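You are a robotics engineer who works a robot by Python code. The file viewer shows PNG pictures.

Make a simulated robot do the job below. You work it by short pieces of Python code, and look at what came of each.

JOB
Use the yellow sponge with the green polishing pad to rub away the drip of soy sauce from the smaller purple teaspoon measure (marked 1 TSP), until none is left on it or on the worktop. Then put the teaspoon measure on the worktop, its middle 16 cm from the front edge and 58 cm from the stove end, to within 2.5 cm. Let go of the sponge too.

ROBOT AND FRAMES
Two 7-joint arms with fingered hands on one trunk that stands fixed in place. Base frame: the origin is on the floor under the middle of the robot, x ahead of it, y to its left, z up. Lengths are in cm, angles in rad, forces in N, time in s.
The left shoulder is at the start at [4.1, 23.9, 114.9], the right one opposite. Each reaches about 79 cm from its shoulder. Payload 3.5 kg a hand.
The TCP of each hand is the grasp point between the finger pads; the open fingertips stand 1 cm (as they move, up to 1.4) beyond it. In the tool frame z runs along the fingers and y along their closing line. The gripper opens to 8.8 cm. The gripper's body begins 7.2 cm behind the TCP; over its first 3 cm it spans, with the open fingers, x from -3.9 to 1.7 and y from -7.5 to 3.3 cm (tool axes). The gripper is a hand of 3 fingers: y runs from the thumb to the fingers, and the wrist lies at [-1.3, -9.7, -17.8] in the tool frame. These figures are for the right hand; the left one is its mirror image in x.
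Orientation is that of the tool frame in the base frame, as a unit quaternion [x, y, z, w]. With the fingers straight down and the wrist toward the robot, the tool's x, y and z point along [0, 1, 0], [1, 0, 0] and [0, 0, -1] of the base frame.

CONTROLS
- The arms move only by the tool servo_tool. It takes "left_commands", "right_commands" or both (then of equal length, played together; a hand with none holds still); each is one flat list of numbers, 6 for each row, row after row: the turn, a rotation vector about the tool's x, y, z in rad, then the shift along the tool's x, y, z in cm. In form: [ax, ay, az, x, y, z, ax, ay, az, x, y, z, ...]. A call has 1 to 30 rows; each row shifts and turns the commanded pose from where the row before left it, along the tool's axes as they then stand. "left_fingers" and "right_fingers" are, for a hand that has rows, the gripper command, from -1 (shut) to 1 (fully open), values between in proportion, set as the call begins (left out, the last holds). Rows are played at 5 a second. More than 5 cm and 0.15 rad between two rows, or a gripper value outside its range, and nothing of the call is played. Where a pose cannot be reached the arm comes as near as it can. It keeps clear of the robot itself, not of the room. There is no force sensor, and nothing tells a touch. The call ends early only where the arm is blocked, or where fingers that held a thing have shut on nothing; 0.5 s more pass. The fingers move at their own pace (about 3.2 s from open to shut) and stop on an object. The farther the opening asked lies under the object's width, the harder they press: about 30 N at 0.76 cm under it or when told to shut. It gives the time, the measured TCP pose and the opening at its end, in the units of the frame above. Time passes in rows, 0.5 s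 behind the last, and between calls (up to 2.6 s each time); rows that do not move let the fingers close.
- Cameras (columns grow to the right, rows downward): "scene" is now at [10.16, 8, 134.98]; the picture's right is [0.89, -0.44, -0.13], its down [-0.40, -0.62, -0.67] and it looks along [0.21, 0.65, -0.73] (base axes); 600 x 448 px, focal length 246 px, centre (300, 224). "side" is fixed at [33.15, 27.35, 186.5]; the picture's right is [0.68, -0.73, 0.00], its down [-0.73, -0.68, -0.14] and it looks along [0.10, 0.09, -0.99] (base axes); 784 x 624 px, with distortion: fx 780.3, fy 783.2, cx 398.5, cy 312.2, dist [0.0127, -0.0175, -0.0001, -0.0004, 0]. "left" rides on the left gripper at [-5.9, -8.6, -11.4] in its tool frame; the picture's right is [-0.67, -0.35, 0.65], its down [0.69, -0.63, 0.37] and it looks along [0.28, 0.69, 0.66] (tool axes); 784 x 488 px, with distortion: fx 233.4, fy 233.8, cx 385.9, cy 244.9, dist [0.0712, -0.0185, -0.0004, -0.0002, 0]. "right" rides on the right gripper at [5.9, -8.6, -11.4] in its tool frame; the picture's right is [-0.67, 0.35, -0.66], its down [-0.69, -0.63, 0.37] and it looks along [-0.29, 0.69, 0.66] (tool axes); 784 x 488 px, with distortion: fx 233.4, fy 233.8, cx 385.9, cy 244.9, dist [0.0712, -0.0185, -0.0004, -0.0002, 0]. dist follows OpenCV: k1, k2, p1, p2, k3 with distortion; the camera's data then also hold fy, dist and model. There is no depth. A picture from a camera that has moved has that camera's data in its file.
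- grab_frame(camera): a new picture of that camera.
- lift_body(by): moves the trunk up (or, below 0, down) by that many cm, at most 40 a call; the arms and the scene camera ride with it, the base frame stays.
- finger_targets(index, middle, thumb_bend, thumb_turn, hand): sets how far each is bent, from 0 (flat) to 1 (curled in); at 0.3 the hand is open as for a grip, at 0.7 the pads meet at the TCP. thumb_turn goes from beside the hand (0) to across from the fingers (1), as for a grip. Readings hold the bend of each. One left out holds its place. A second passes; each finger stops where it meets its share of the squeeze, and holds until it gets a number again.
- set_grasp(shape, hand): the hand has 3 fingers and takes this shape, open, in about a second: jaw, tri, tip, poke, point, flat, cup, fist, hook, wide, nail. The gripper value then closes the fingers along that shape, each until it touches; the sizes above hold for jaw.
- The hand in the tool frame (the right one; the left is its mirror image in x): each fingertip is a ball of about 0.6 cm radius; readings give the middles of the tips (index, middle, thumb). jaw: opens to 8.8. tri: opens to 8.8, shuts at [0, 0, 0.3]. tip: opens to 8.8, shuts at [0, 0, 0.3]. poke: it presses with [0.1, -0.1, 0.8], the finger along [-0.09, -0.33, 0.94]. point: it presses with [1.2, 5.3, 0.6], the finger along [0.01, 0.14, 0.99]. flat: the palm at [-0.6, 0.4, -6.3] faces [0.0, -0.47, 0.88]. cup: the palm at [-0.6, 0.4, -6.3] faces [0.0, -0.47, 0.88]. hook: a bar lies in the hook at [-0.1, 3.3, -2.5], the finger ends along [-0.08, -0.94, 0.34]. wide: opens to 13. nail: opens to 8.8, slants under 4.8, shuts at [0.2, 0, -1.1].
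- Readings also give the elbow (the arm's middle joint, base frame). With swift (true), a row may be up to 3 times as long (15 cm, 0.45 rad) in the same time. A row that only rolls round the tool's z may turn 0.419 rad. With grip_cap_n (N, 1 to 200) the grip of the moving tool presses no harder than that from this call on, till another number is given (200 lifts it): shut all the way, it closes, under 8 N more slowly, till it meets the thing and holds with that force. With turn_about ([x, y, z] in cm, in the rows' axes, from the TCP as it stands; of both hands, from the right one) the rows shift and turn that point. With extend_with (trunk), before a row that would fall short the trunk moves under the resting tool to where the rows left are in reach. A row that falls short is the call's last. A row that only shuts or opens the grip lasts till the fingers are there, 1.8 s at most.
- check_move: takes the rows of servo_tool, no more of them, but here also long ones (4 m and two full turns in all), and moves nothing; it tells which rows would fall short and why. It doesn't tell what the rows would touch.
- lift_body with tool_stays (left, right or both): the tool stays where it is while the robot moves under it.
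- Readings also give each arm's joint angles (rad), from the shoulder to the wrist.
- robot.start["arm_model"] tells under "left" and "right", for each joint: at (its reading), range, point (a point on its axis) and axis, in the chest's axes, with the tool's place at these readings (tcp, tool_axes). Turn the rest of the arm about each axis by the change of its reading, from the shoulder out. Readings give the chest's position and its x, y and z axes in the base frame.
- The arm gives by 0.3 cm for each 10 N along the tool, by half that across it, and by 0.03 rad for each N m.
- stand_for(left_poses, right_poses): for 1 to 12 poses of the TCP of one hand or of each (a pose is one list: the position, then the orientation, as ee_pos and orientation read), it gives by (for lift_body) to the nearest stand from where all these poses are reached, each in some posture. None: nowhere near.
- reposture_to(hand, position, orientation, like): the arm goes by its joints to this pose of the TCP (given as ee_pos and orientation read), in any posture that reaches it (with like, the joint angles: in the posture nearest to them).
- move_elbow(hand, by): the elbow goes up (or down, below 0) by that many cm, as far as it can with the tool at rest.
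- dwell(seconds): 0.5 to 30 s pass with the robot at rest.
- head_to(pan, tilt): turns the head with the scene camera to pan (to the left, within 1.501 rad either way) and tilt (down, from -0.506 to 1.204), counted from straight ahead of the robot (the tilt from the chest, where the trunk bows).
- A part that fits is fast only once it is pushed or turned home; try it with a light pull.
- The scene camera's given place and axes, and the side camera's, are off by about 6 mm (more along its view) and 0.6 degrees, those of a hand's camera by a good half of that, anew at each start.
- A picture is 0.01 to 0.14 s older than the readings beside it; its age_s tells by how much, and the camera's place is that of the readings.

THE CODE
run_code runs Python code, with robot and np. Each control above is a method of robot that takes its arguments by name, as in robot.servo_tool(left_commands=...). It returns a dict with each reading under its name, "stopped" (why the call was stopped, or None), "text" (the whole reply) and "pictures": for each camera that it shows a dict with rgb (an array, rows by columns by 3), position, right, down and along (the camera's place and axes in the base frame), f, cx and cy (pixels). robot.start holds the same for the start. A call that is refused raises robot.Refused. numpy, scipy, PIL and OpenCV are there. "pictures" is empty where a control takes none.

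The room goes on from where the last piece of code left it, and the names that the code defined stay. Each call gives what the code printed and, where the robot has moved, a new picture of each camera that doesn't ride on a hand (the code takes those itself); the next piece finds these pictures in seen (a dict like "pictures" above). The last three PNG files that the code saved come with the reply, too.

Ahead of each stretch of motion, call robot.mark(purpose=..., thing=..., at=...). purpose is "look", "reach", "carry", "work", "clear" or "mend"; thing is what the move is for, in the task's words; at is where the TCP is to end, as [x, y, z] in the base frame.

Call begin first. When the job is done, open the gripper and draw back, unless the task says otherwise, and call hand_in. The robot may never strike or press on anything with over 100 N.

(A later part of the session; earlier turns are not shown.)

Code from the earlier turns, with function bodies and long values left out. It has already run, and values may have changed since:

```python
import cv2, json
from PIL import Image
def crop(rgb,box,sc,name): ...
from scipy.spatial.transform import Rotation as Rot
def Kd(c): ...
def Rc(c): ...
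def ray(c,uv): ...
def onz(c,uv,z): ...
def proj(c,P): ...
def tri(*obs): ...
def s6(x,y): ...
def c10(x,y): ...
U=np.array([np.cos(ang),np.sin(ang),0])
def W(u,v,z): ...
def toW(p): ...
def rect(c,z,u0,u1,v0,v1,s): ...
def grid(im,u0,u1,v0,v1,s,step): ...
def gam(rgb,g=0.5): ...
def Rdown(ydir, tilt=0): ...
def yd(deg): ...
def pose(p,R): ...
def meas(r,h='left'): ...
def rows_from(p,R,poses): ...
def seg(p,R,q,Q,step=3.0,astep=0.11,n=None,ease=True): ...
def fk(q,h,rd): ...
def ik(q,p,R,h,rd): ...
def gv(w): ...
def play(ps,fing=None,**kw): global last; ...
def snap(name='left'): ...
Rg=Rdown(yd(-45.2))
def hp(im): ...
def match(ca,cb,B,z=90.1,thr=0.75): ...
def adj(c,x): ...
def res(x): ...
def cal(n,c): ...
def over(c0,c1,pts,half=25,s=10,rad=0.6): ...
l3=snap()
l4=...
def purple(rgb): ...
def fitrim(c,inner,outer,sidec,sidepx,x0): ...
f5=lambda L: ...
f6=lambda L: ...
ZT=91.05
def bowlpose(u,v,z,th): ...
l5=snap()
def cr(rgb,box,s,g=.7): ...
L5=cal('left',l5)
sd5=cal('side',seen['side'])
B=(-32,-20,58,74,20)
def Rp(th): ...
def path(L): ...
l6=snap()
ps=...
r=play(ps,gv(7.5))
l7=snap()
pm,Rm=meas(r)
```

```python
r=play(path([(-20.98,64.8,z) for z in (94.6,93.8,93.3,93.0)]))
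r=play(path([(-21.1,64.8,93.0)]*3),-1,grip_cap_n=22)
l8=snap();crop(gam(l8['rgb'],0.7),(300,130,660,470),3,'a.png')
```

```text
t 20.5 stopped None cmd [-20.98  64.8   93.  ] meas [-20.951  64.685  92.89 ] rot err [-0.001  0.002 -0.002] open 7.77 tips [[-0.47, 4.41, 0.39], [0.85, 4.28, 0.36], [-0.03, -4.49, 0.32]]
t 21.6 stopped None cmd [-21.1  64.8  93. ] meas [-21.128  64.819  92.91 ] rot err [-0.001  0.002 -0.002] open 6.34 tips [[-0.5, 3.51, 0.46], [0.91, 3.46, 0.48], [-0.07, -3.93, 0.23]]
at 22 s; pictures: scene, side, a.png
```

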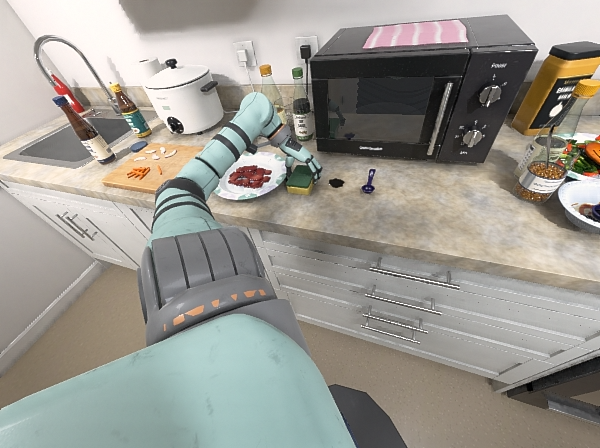

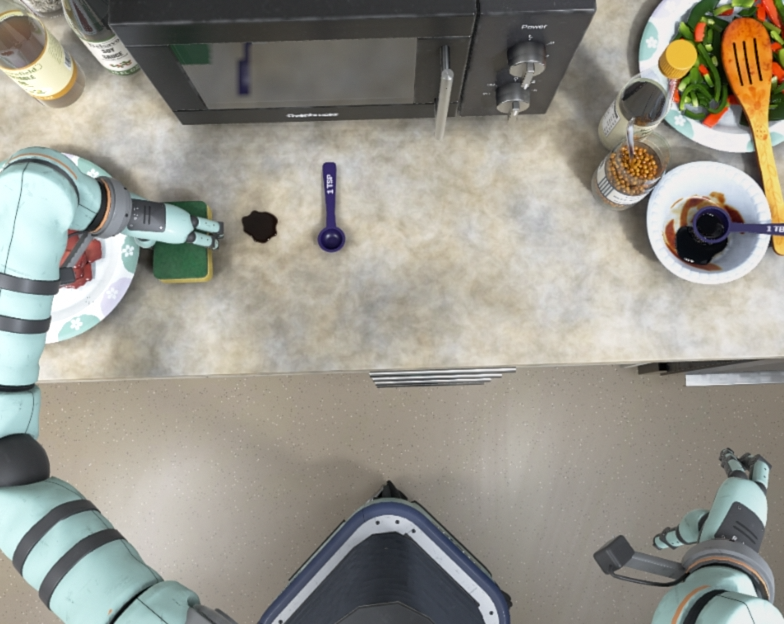

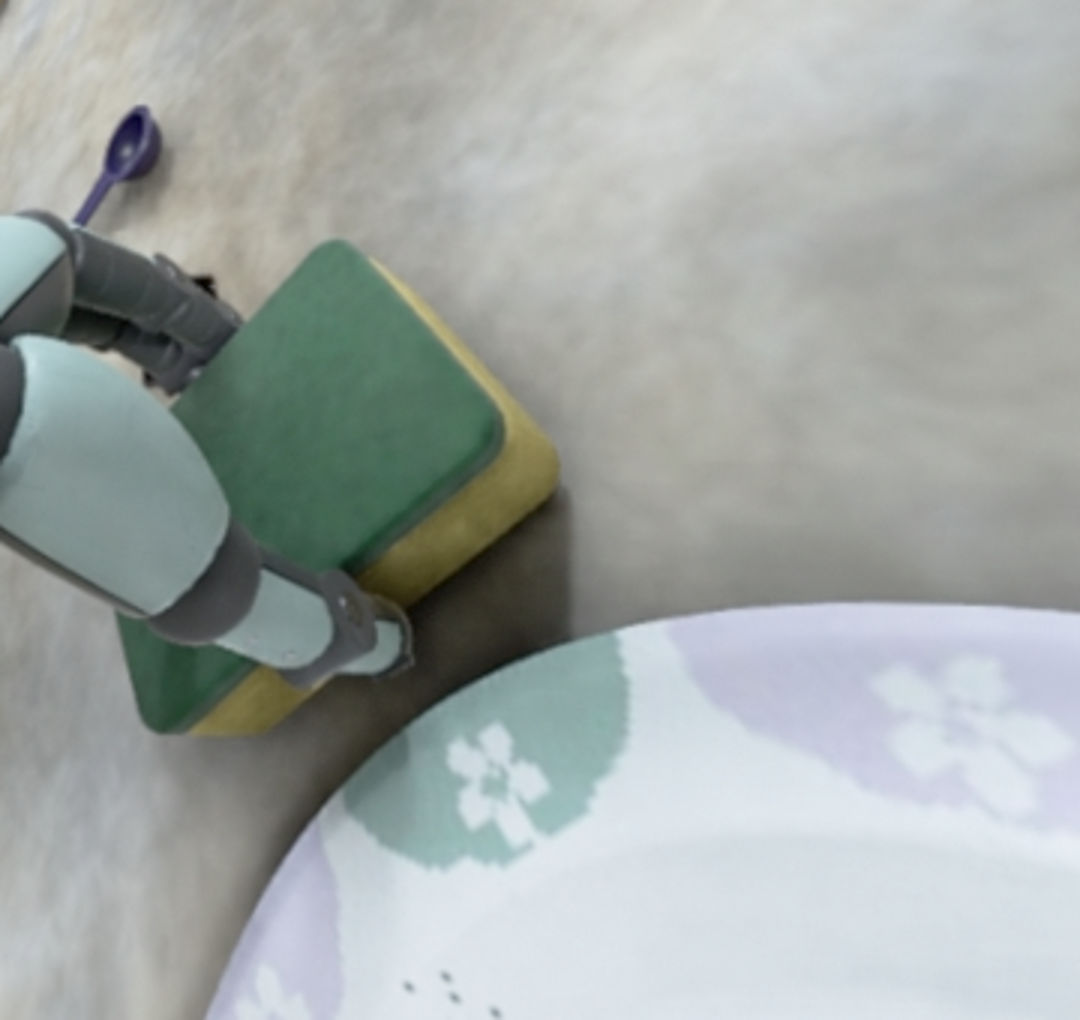

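```python
robot.mark(purpose='carry',thing='sponge, to the drip of soy sauce',at=W(-12.0,67,92.8).tolist())
r=play(path([(-20.9,64.85,93.7),(-19.6,65.2,94.3),(-17.4,65.7,94.6),(-15,66.3,94.6),(-13.1,66.75,94.2),(-12.15,67,93.6),(-12,67,93.1),(-12,67,92.8)]))
zw=92.72
vs=[67+2.6*np.sin(2*np.pi*i/8) for i in range(1,25)]+[68.8,70.4,71.3]
robot.mark(purpose='work',thing='drip of soy sauce on the worktop',at=W(-12.0,71.3,zw).tolist())
r=play(path([(-12,v,zw) for v in vs]))
l9=snap();crop(gam(l9['rgb'],0.8),(300,130,660,470),3,'a.png')
s9=robot.grab_frame(camera='side')['pictures']['side'];crop(s9['rgb'],(190,140,350,300),6,'b.png')
```

```text
t 23.8 stopped None cmd [-12.   67.   92.8] meas [-11.954  67.027  92.85 ] rot err [-0.001  0.002 -0.002] open 3.98 tips [[-0.54, 1.46, 0.4], [0.84, 1.69, 0.41], [-0.03, -4.21, 0.15]]
t 29.7 stopped None cmd [-12.    71.3   92.72] meas [-12.018  71.072  92.72 ] rot err [ 0.     0.    -0.002] open 0.28 tips [[-0.57, 0.01, 0.27], [0.87, 0.13, 0.42], [0.12, -2.61, 0.2]]
at 30 s; pictures: scene, side, a.png, b.png
```

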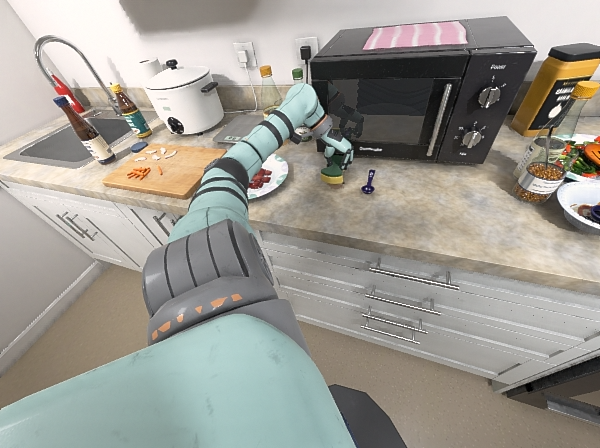

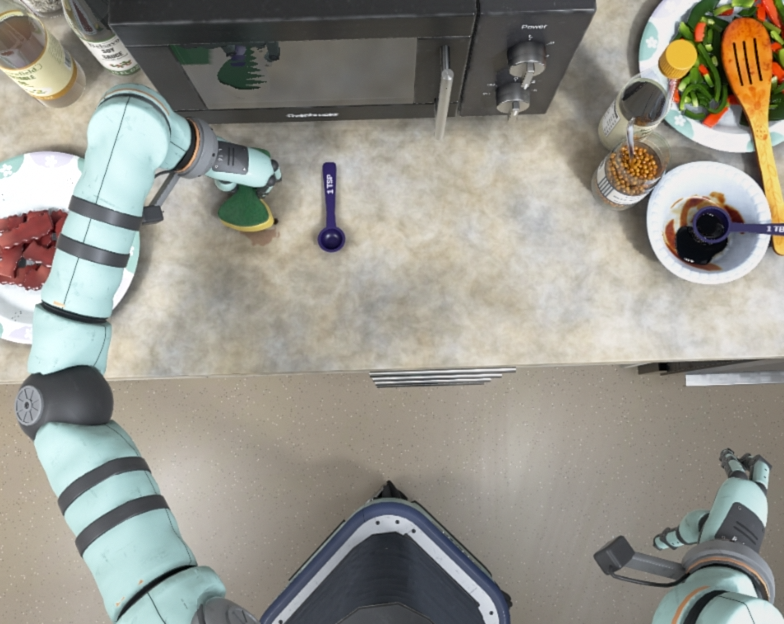

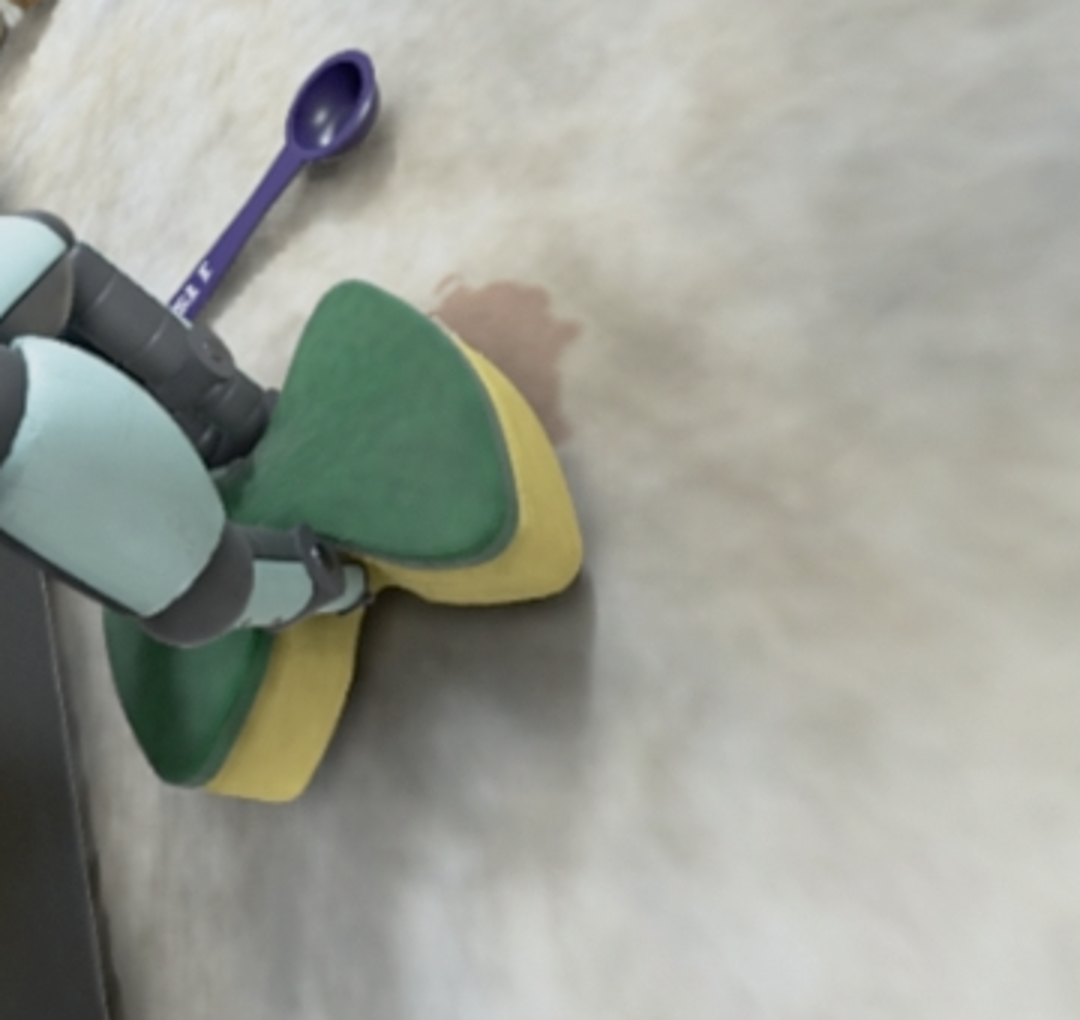

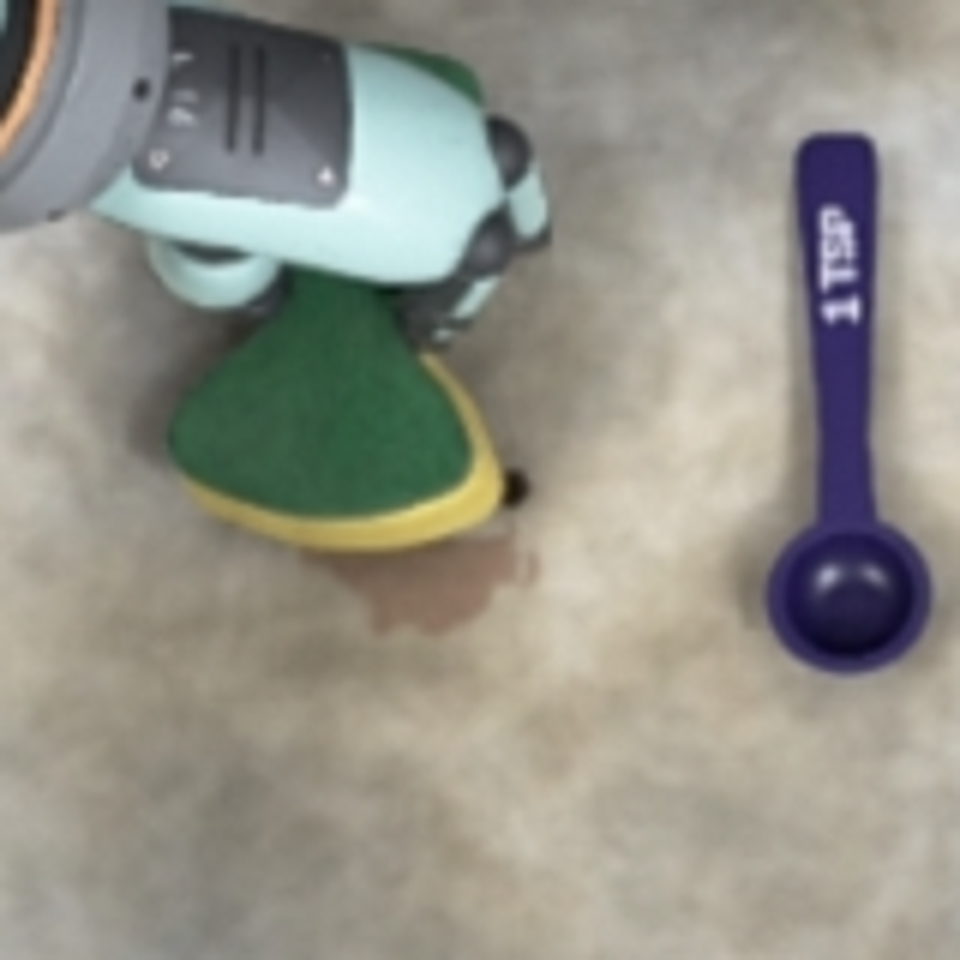

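```python
zw=92.42
L=[(-12,70.6,92.7),(-11.9,69.4,92.65),(-11.8,68.2,92.55),(-11.8,67,92.45)]
L+=[(-11.8,67-2.8*np.sin(2*np.pi*i/8),zw) for i in range(1,21)]+[(-11.8,v,zw) for v in (68.9,70.5,71.4)]
robot.mark(purpose='work',thing='drip of soy sauce on the worktop',at=W(*L[-1]).tolist())
r=play(path(L),gv(4.2))
l10=snap();crop(gam(l10['rgb'],0.8),(300,130,660,470),3,'a.png')
s10=robot.grab_frame(camera='side')['pictures']['side'];crop(s10['rgb'],(190,140,350,300),6,'b.png')
```

```text
t 35.4 stopped None cmd [-11.8   71.4   92.42] meas [-11.707  71.327  92.47 ] rot err [-0.002 -0.001  0.   ] open 3.86 tips [[-0.47, 2.59, 0.43], [0.84, 2.69, 0.44], [0.06, -2.57, 0.31]]
at 35 s; pictures: scene, side, a.png, b.png
```

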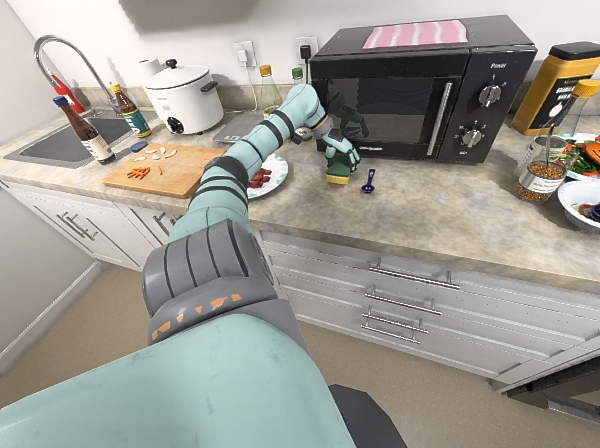

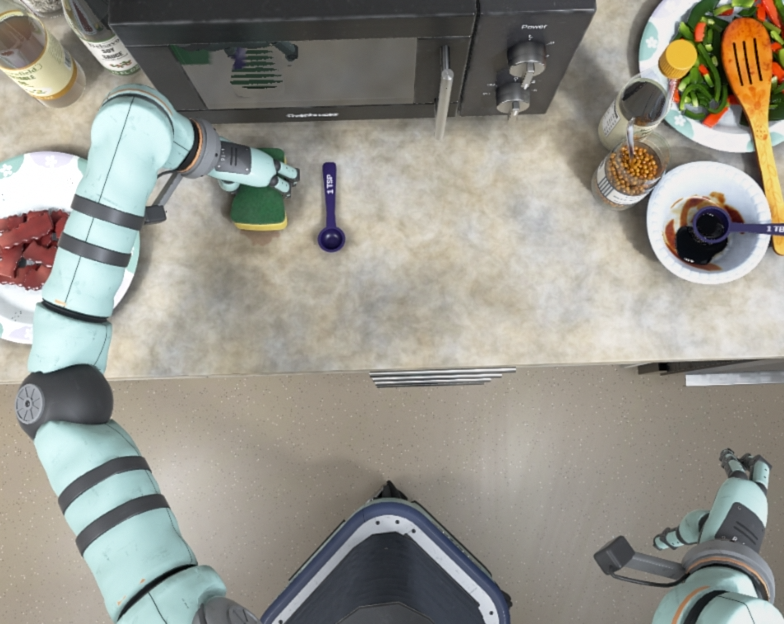

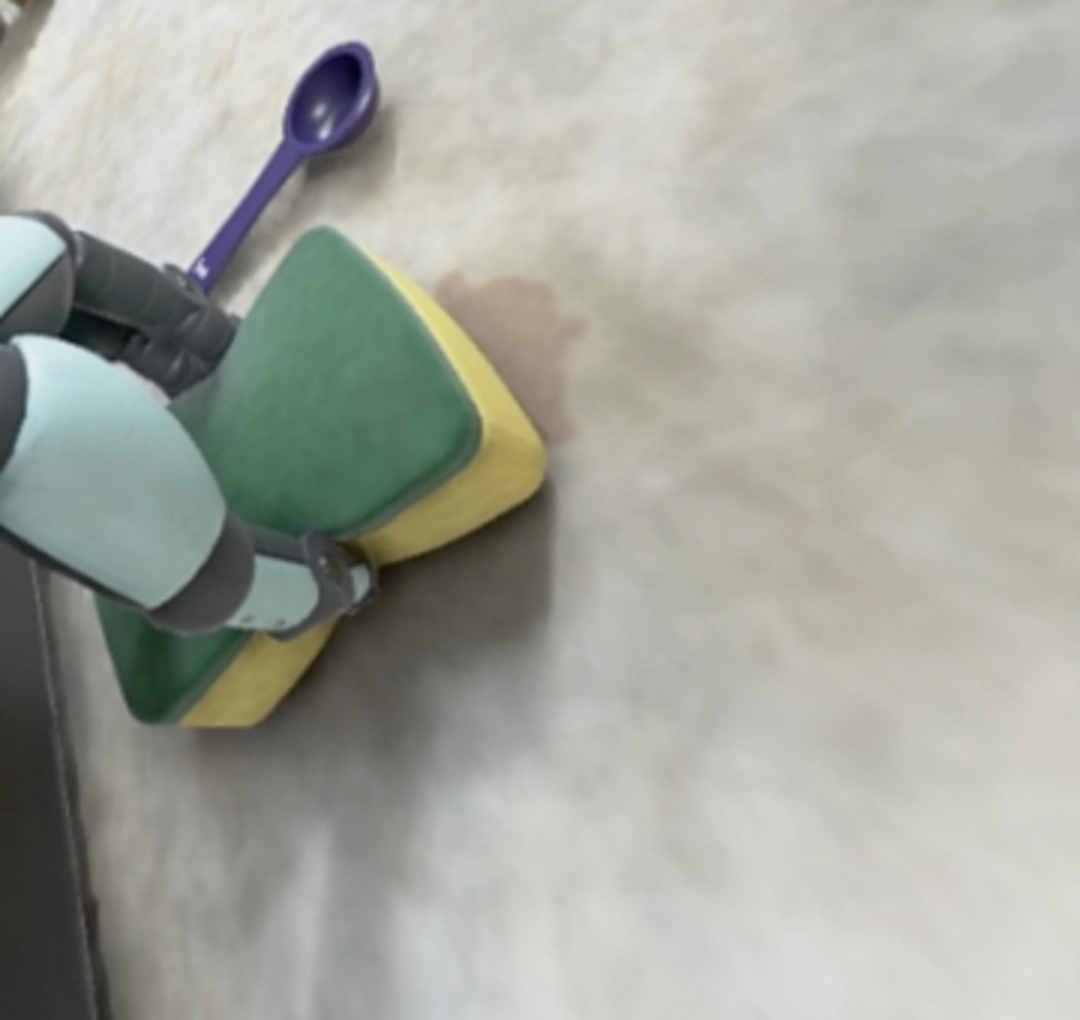

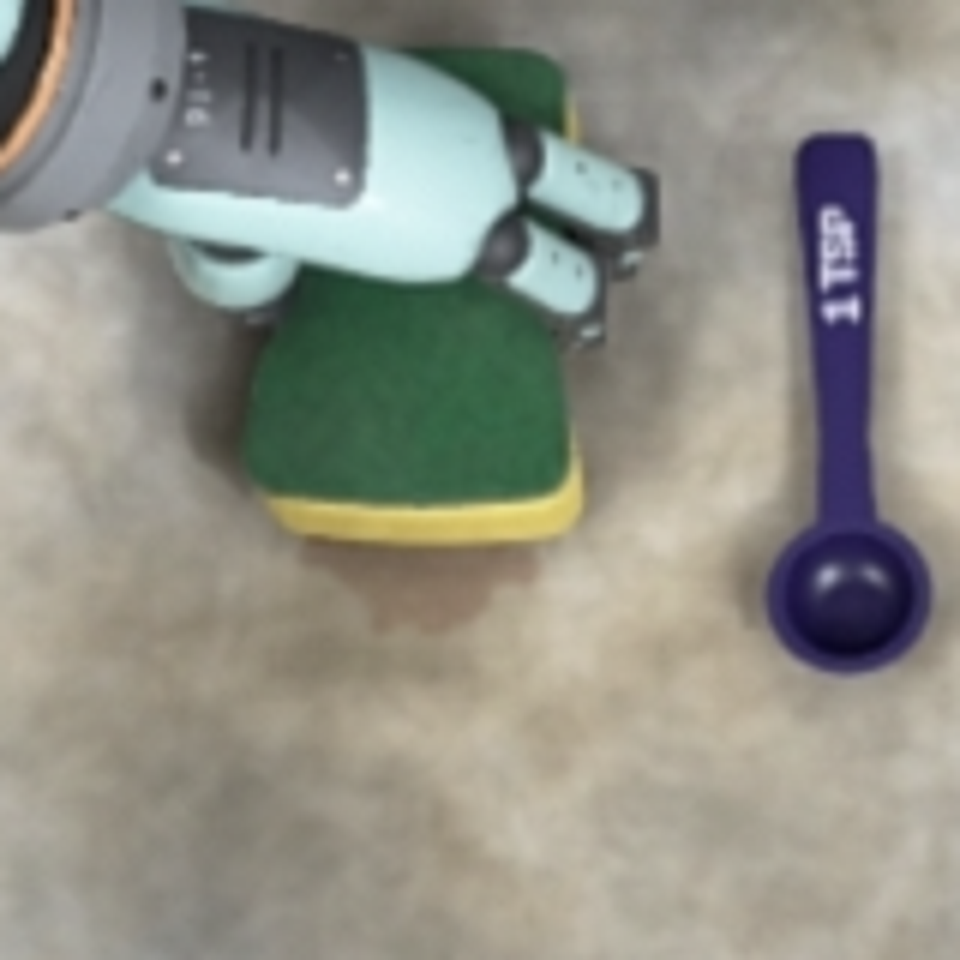

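```python
BS=(-20,-5,59,75,20)
def stainmap(n,c):
    im=rect(cal(n,c),ZT,*BS);f=cv2.GaussianBlur(im.astype(np.float32),(0,0),2.0)
    return im,np.log((f[...,0]+1)/(f[...,1]+1))-0.4*np.log((f[...,1]+1)/(f[...,2]+1))
def reg(a,u0,u1,v0,v1): return a[int((75-v1)*20):int((75-v0)*20),int((u0+20)*20):int((u1+20)*20)]
def report(L,fn='a.png'):
    top=[];bot=[]
    for n,c in L:
        im,m=stainmap(n,c);top.append(grid(im,*BS,2));bot.append(cv2.cvtColor(np.clip(128+(m-np.median(reg(m,-14,-10,62,64)))*900,0,255).astype(np.uint8),cv2.COLOR_GRAY2RGB))
        print(n,'stain',reg(im,-12.8,-11.2,65.4,66.2).mean((0,1)),'bg',reg(im,-13,-11,63.8,64.6).mean((0,1)),'idx',round(float(reg(m,-12.8,-11.2,65.4,66.2).mean()-reg(m,-13,-11,63.8,64.6).mean()),4))
    Image.fromarray(np.vstack([np.hstack(top),np.hstack(bot)])).save(fn)
report([('left',l9),('left',l10),('side',s9),('side',s10)])
Image.fromarray(np.hstack([cr(l8['rgb'],(320,190,510,400),4,.8),cr(l10['rgb'],(320,190,510,400),4,.8)])).save('b.png')
Image.fromarray(cr(seen['scene']['rgb'],(310,140,370,200),14)).save('c.png')
```

```text
left stain [135.773 115.805  99.518] bg [165.355 160.878 142.933] idx 0.1163
left stain [148.605 131.527 113.01 ] bg [171.208 166.575 148.025] idx 0.0801
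side stain [124.447 103.969  86.719] bg [154.13  143.778 122.98 ] idx 0.0974
side stain [127.131 110.025  92.584] bg [151.975 141.802 121.122] idx 0.0672
at 35 s; pictures: a.png, b.png, c.png
```

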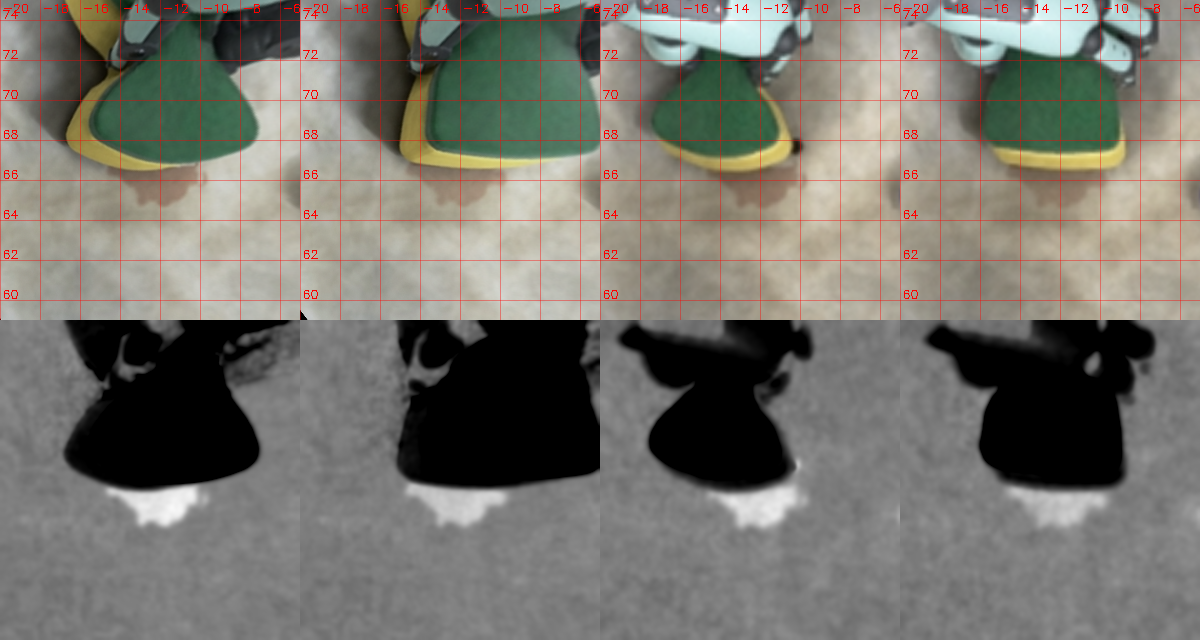

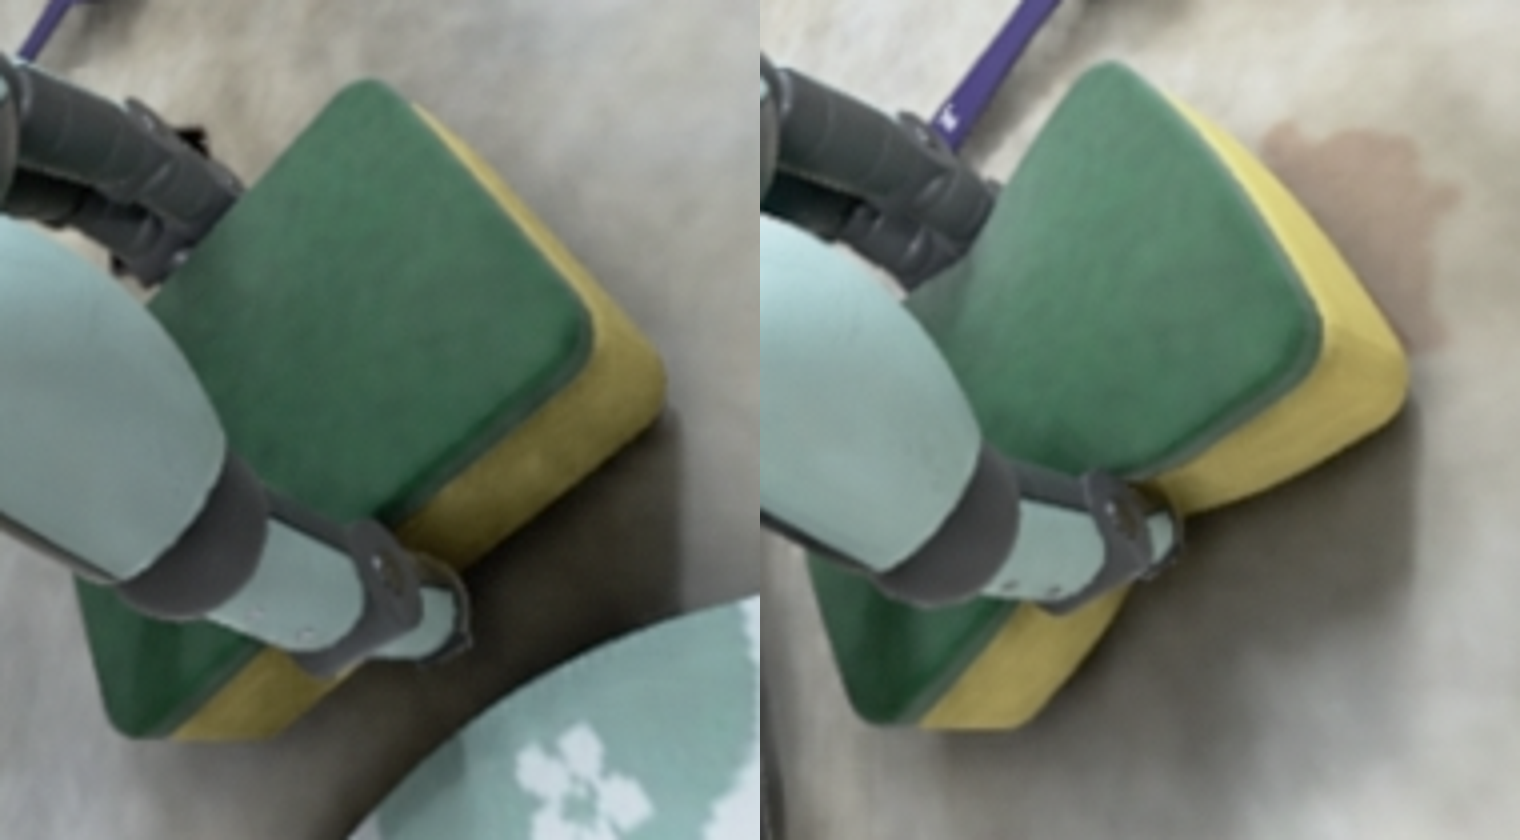

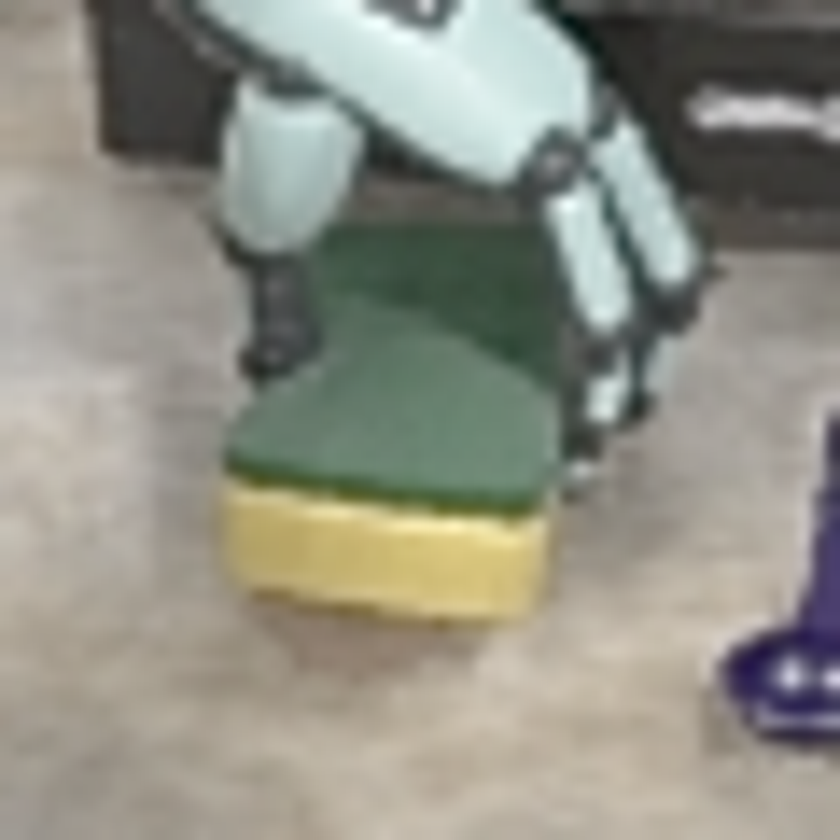

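```python
def scrub(zw,uc=-12.1,n=5,au=0.5):
    L=[]
    for i in range(1,6*n+1):
        a=2*np.pi*i/6;L.append((uc+au*np.sin(a),67.1+3.4*np.cos(a),zw))
    L[-1]=(uc,71.4,zw);return L
L=scrub(92.3)
robot.mark(purpose='work',thing='drip of soy sauce on the worktop',at=W(*L[-1]).tolist())
r=play(path(L))
l11=snap();s11=robot.grab_frame(camera='side')['pictures']['side']
report([('left',l10),('left',l11),('side',s10),('side',s11)])
crop(gam(l11['rgb'],0.8),(300,130,660,470),3,'b.png')
```

```text
t 41.8 stopped None cmd [-12.1  71.4  92.3] meas [-12.252  71.432  92.33 ] rot err [-0.002 -0.001  0.   ] open 4.02 tips [[-0.46, 2.68, 0.29], [0.89, 2.73, 0.4], [0.06, -2.57, 0.31]]
left stain [148.605 131.527 113.01 ] bg [171.208 166.575 148.025] idx 0.0801
left stain [147.713 135.752 117.262] bg [167.064 162.131 143.589] idx 0.0426
side stain [127.131 110.025  92.584] bg [151.975 141.802 121.122] idx 0.0672
side stain [136.348 122.641 103.578] bg [152.58  142.392 121.336] idx 0.0327
at 42 s; pictures: scene, side, a.png, b.png
```

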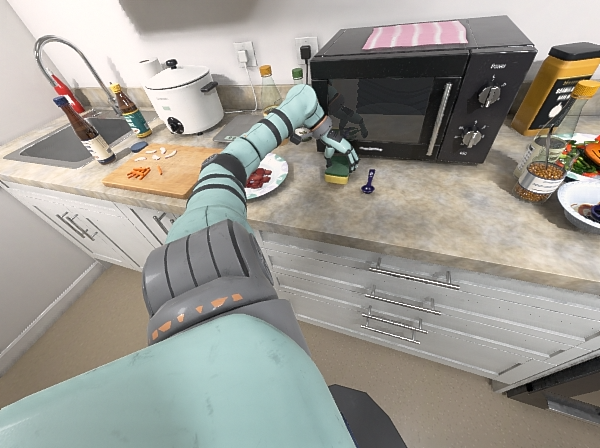

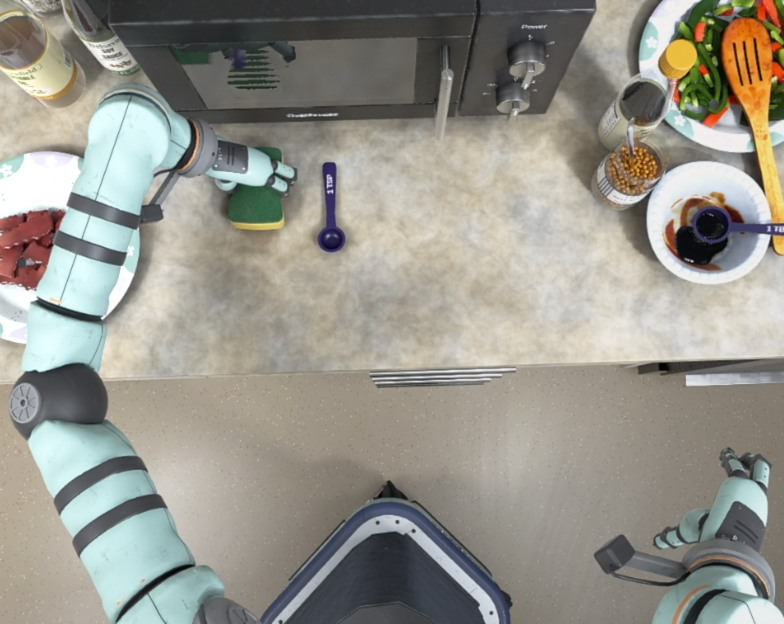

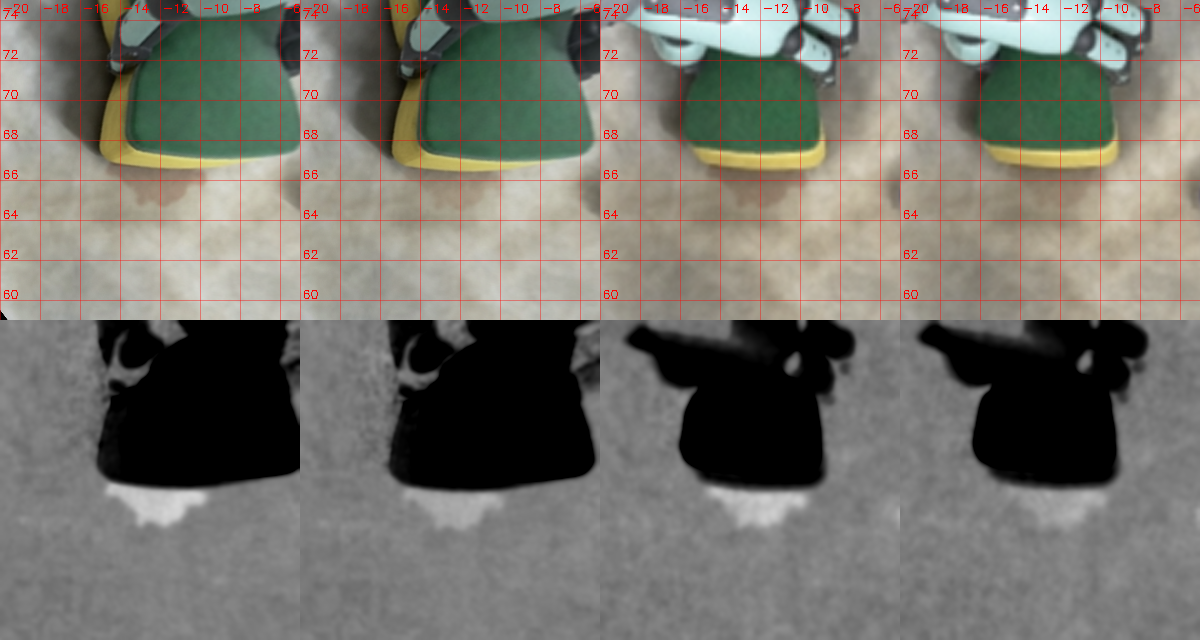

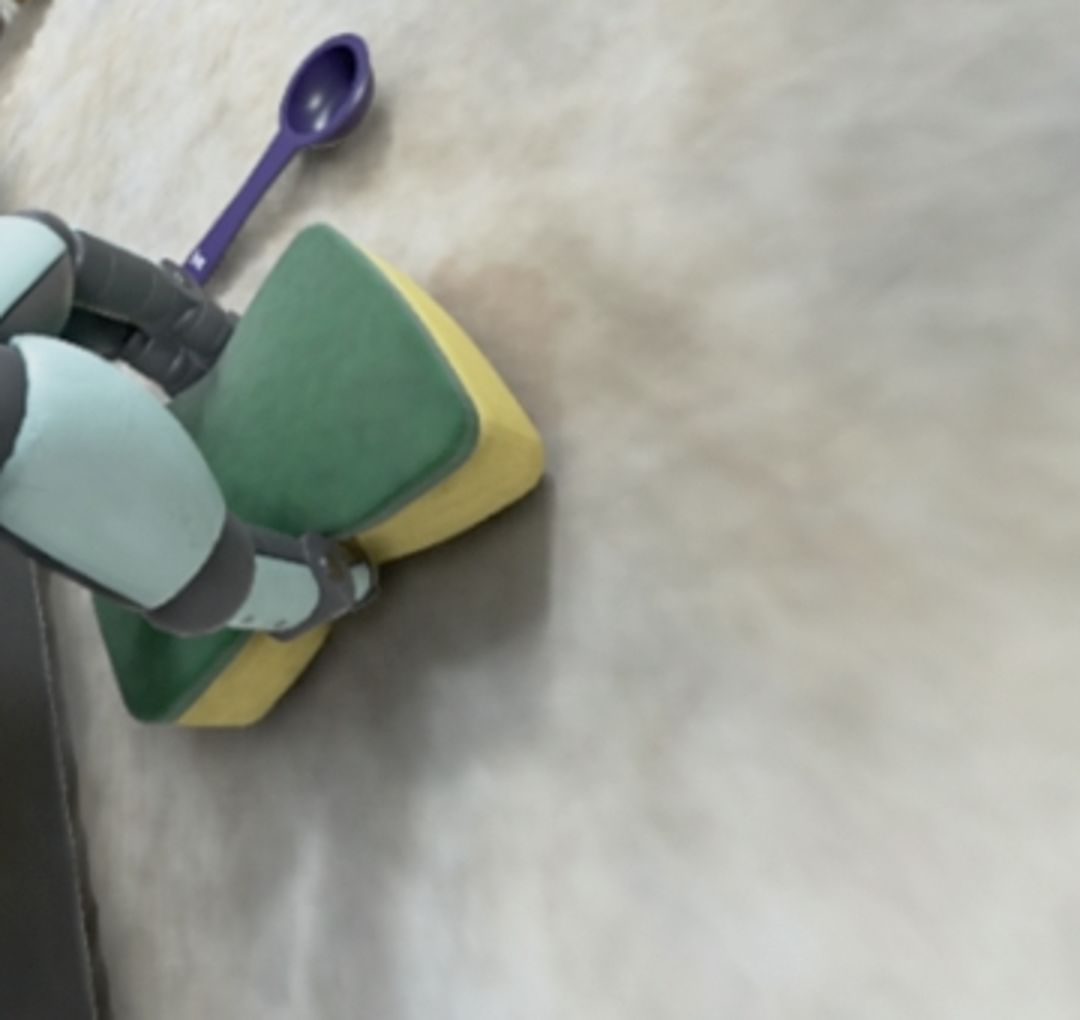

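```python
L=scrub(92.25)
robot.mark(purpose='work',thing='drip of soy sauce on the worktop',at=W(*L[-1]).tolist())
r=play(path(L))
l12=snap();s12=robot.grab_frame(camera='side')['pictures']['side']
report([('left',l11),('left',l12),('side',s11),('side',s12)])
crop(gam(l12['rgb'],0.8),(300,130,660,470),3,'b.png')
```

```text
t 48.2 stopped None cmd [-12.1   71.4   92.25] meas [-12.259  71.439  92.28 ] rot err [0. 0. 0.] open 3.99 tips [[-0.46, 2.68, 0.29], [0.89, 2.73, 0.4], [0.06, -2.57, 0.31]]
left stain [147.713 135.752 117.262] bg [167.064 162.131 143.589] idx 0.0426
left stain [158.324 149.492 130.553] bg [172.317 167.558 148.637] idx 0.0223
side stain [136.348 122.641 103.578] bg [152.58  142.392 121.336] idx 0.0327
side stain [141.148 129.426 110.758] bg [149.716 140.217 119.697] idx 0.0217
at 48 s; pictures: scene, side, a.png, b.png
```

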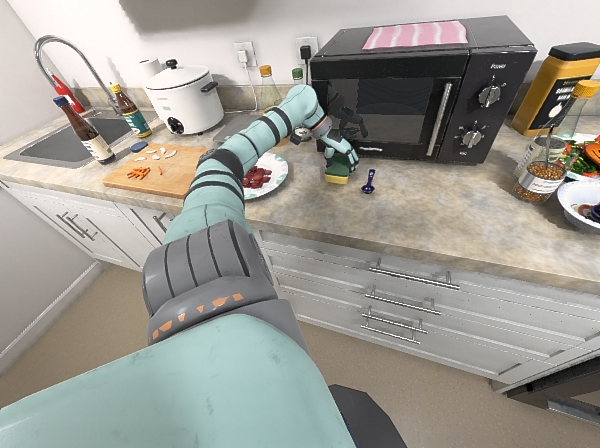

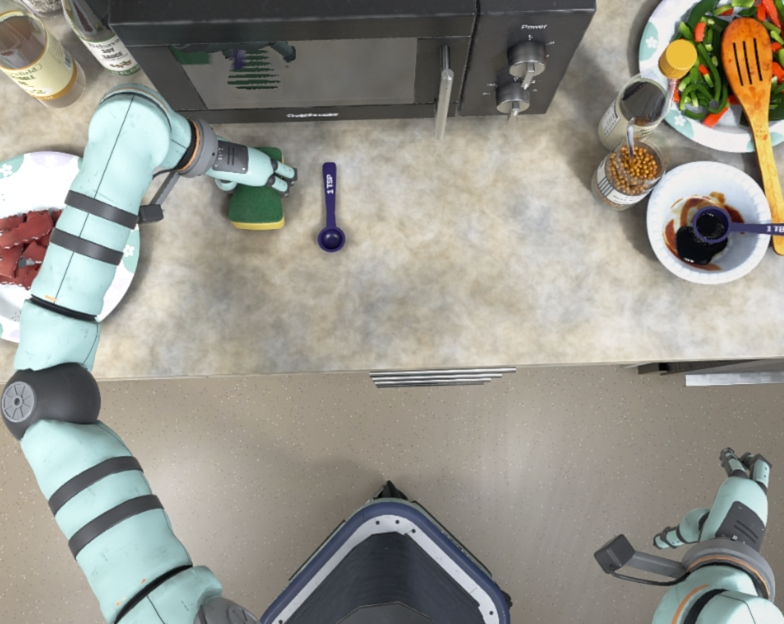

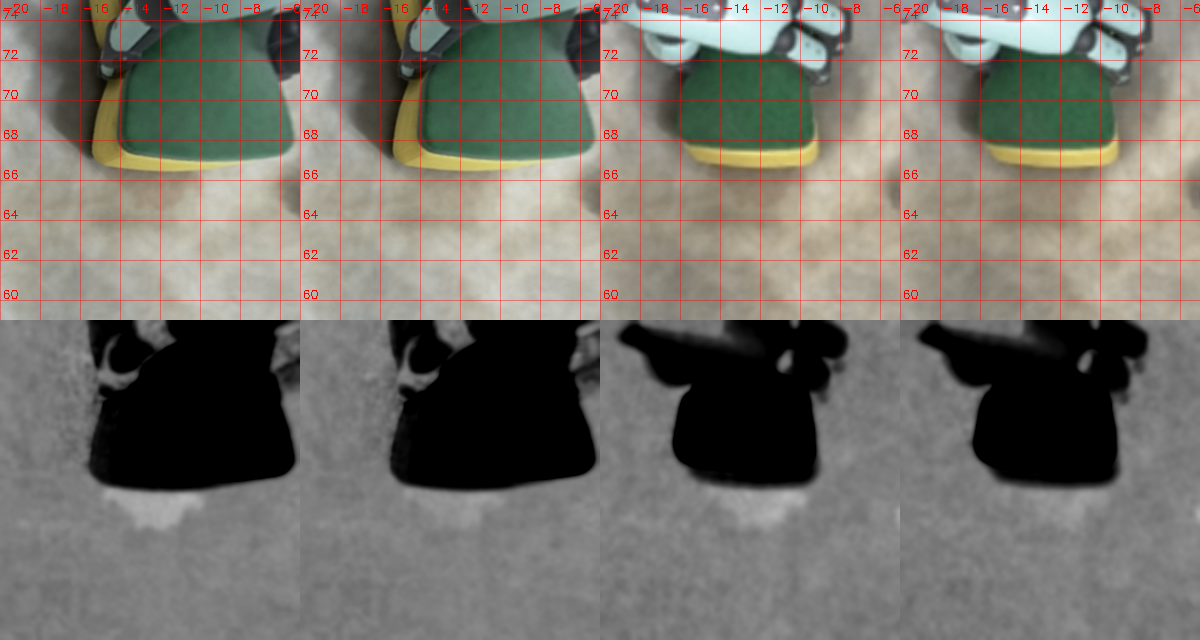

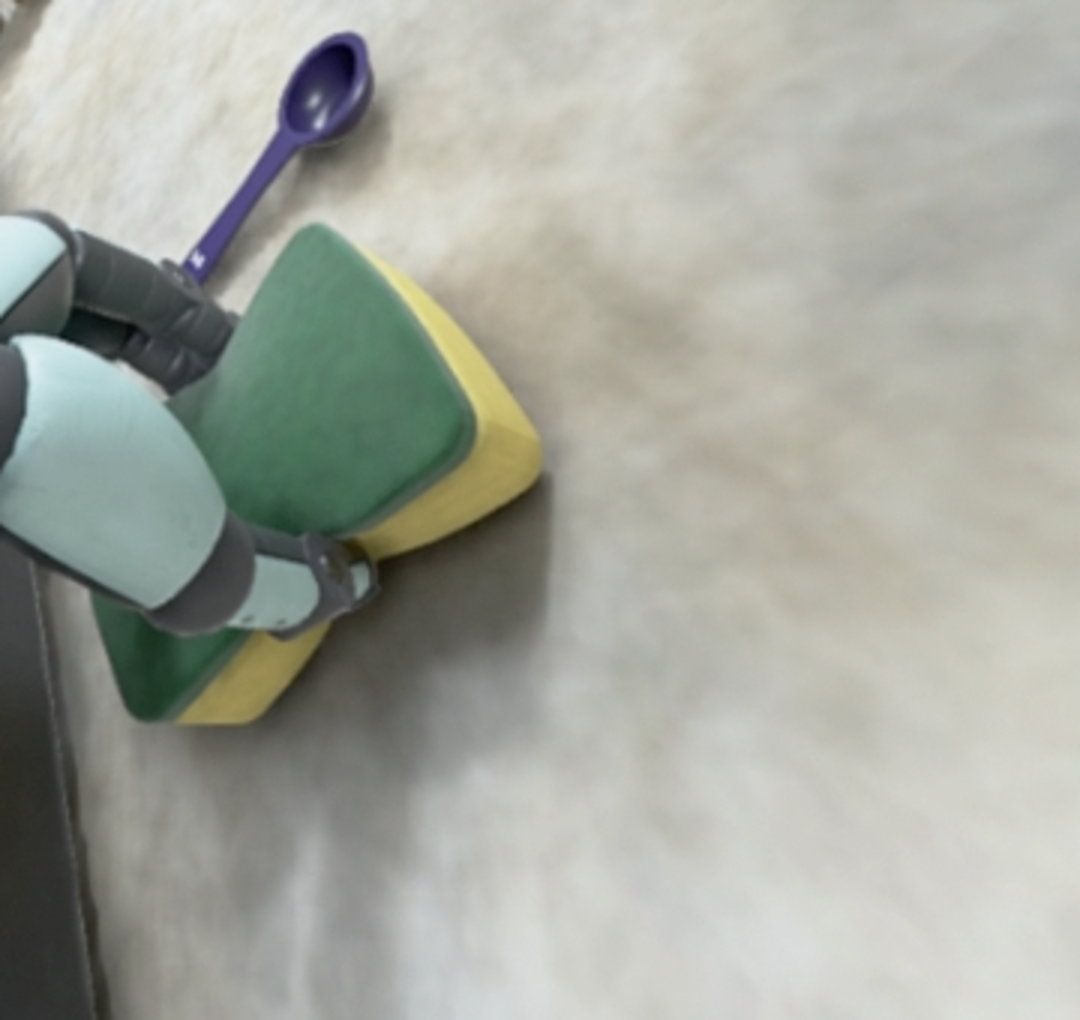

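```python
print(toW(last['left_elbow']),last['left_joint angles'])
L=scrub(92.22,au=-0.55);L[-1]=(-12.1,70.5,92.22)
L2_=scrub(92.22,uc=-12.0,au=-0.55)[:26]+[(-12.0,63.2,92.22),(-12.1,61.8,92.22)]
robot.mark(purpose='work',thing='drip of soy sauce on the worktop',at=W(*L2_[-1]).tolist())
r=play(path(L));r=play(path(L2_));print(toW(last['left_elbow']))
l13=snap();s13=robot.grab_frame(camera='side')['pictures']['side']
def report2(L,fn='a.png',B=(-22,-2,55,78,20)):
    top=[];bot=[]
    for n,c in L:
        im=rect(cal(n,c),ZT,*B);f=cv2.GaussianBlur(im.astype(np.float32),(0,0),2.5)
        m=np.log((f[...,0]+1)/(f[...,1]+1))-0.4*np.log((f[...,1]+1)/(f[...,2]+1))
        top.append(grid(im,*B,2));bot.append(cv2.cvtColor(np.clip(128+(m-np.median(m[f.mean(2)>120]))*2500,0,255).astype(np.uint8),cv2.COLOR_GRAY2RGB))
    Image.fromarray(np.vstack([np.hstack(top),np.hstack(bot)])).save(fn)
report2([('side',s12),('side',s13),('left',l13)])
```

```text
[-30.251  44.912 108.25 ] [0.208, 1.344, 0.168, 1.147, 2.389, -1.716, -0.67]
t 54.6 stopped None cmd [-12.1   70.5   92.22] meas [-12.059  70.52   92.39 ] rot err [-0.001  0.002  0.   ] open 3.99 tips [[-0.46, 2.68, 0.29], [0.89, 2.73, 0.4], [0.06, -2.57, 0.31]]
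t 60.5 stopped None cmd [-12.1   61.8   92.22] meas [-12.002  62.091  92.35 ] rot err [-0.001  0.008 -0.002] open 4.0 tips [[-0.46, 2.68, 0.29], [0.89, 2.73, 0.4], [0.21, -2.61, 0.27]]
[-37.41   38.847 111.72 ]
at 61 s; pictures: scene, side, a.png
```

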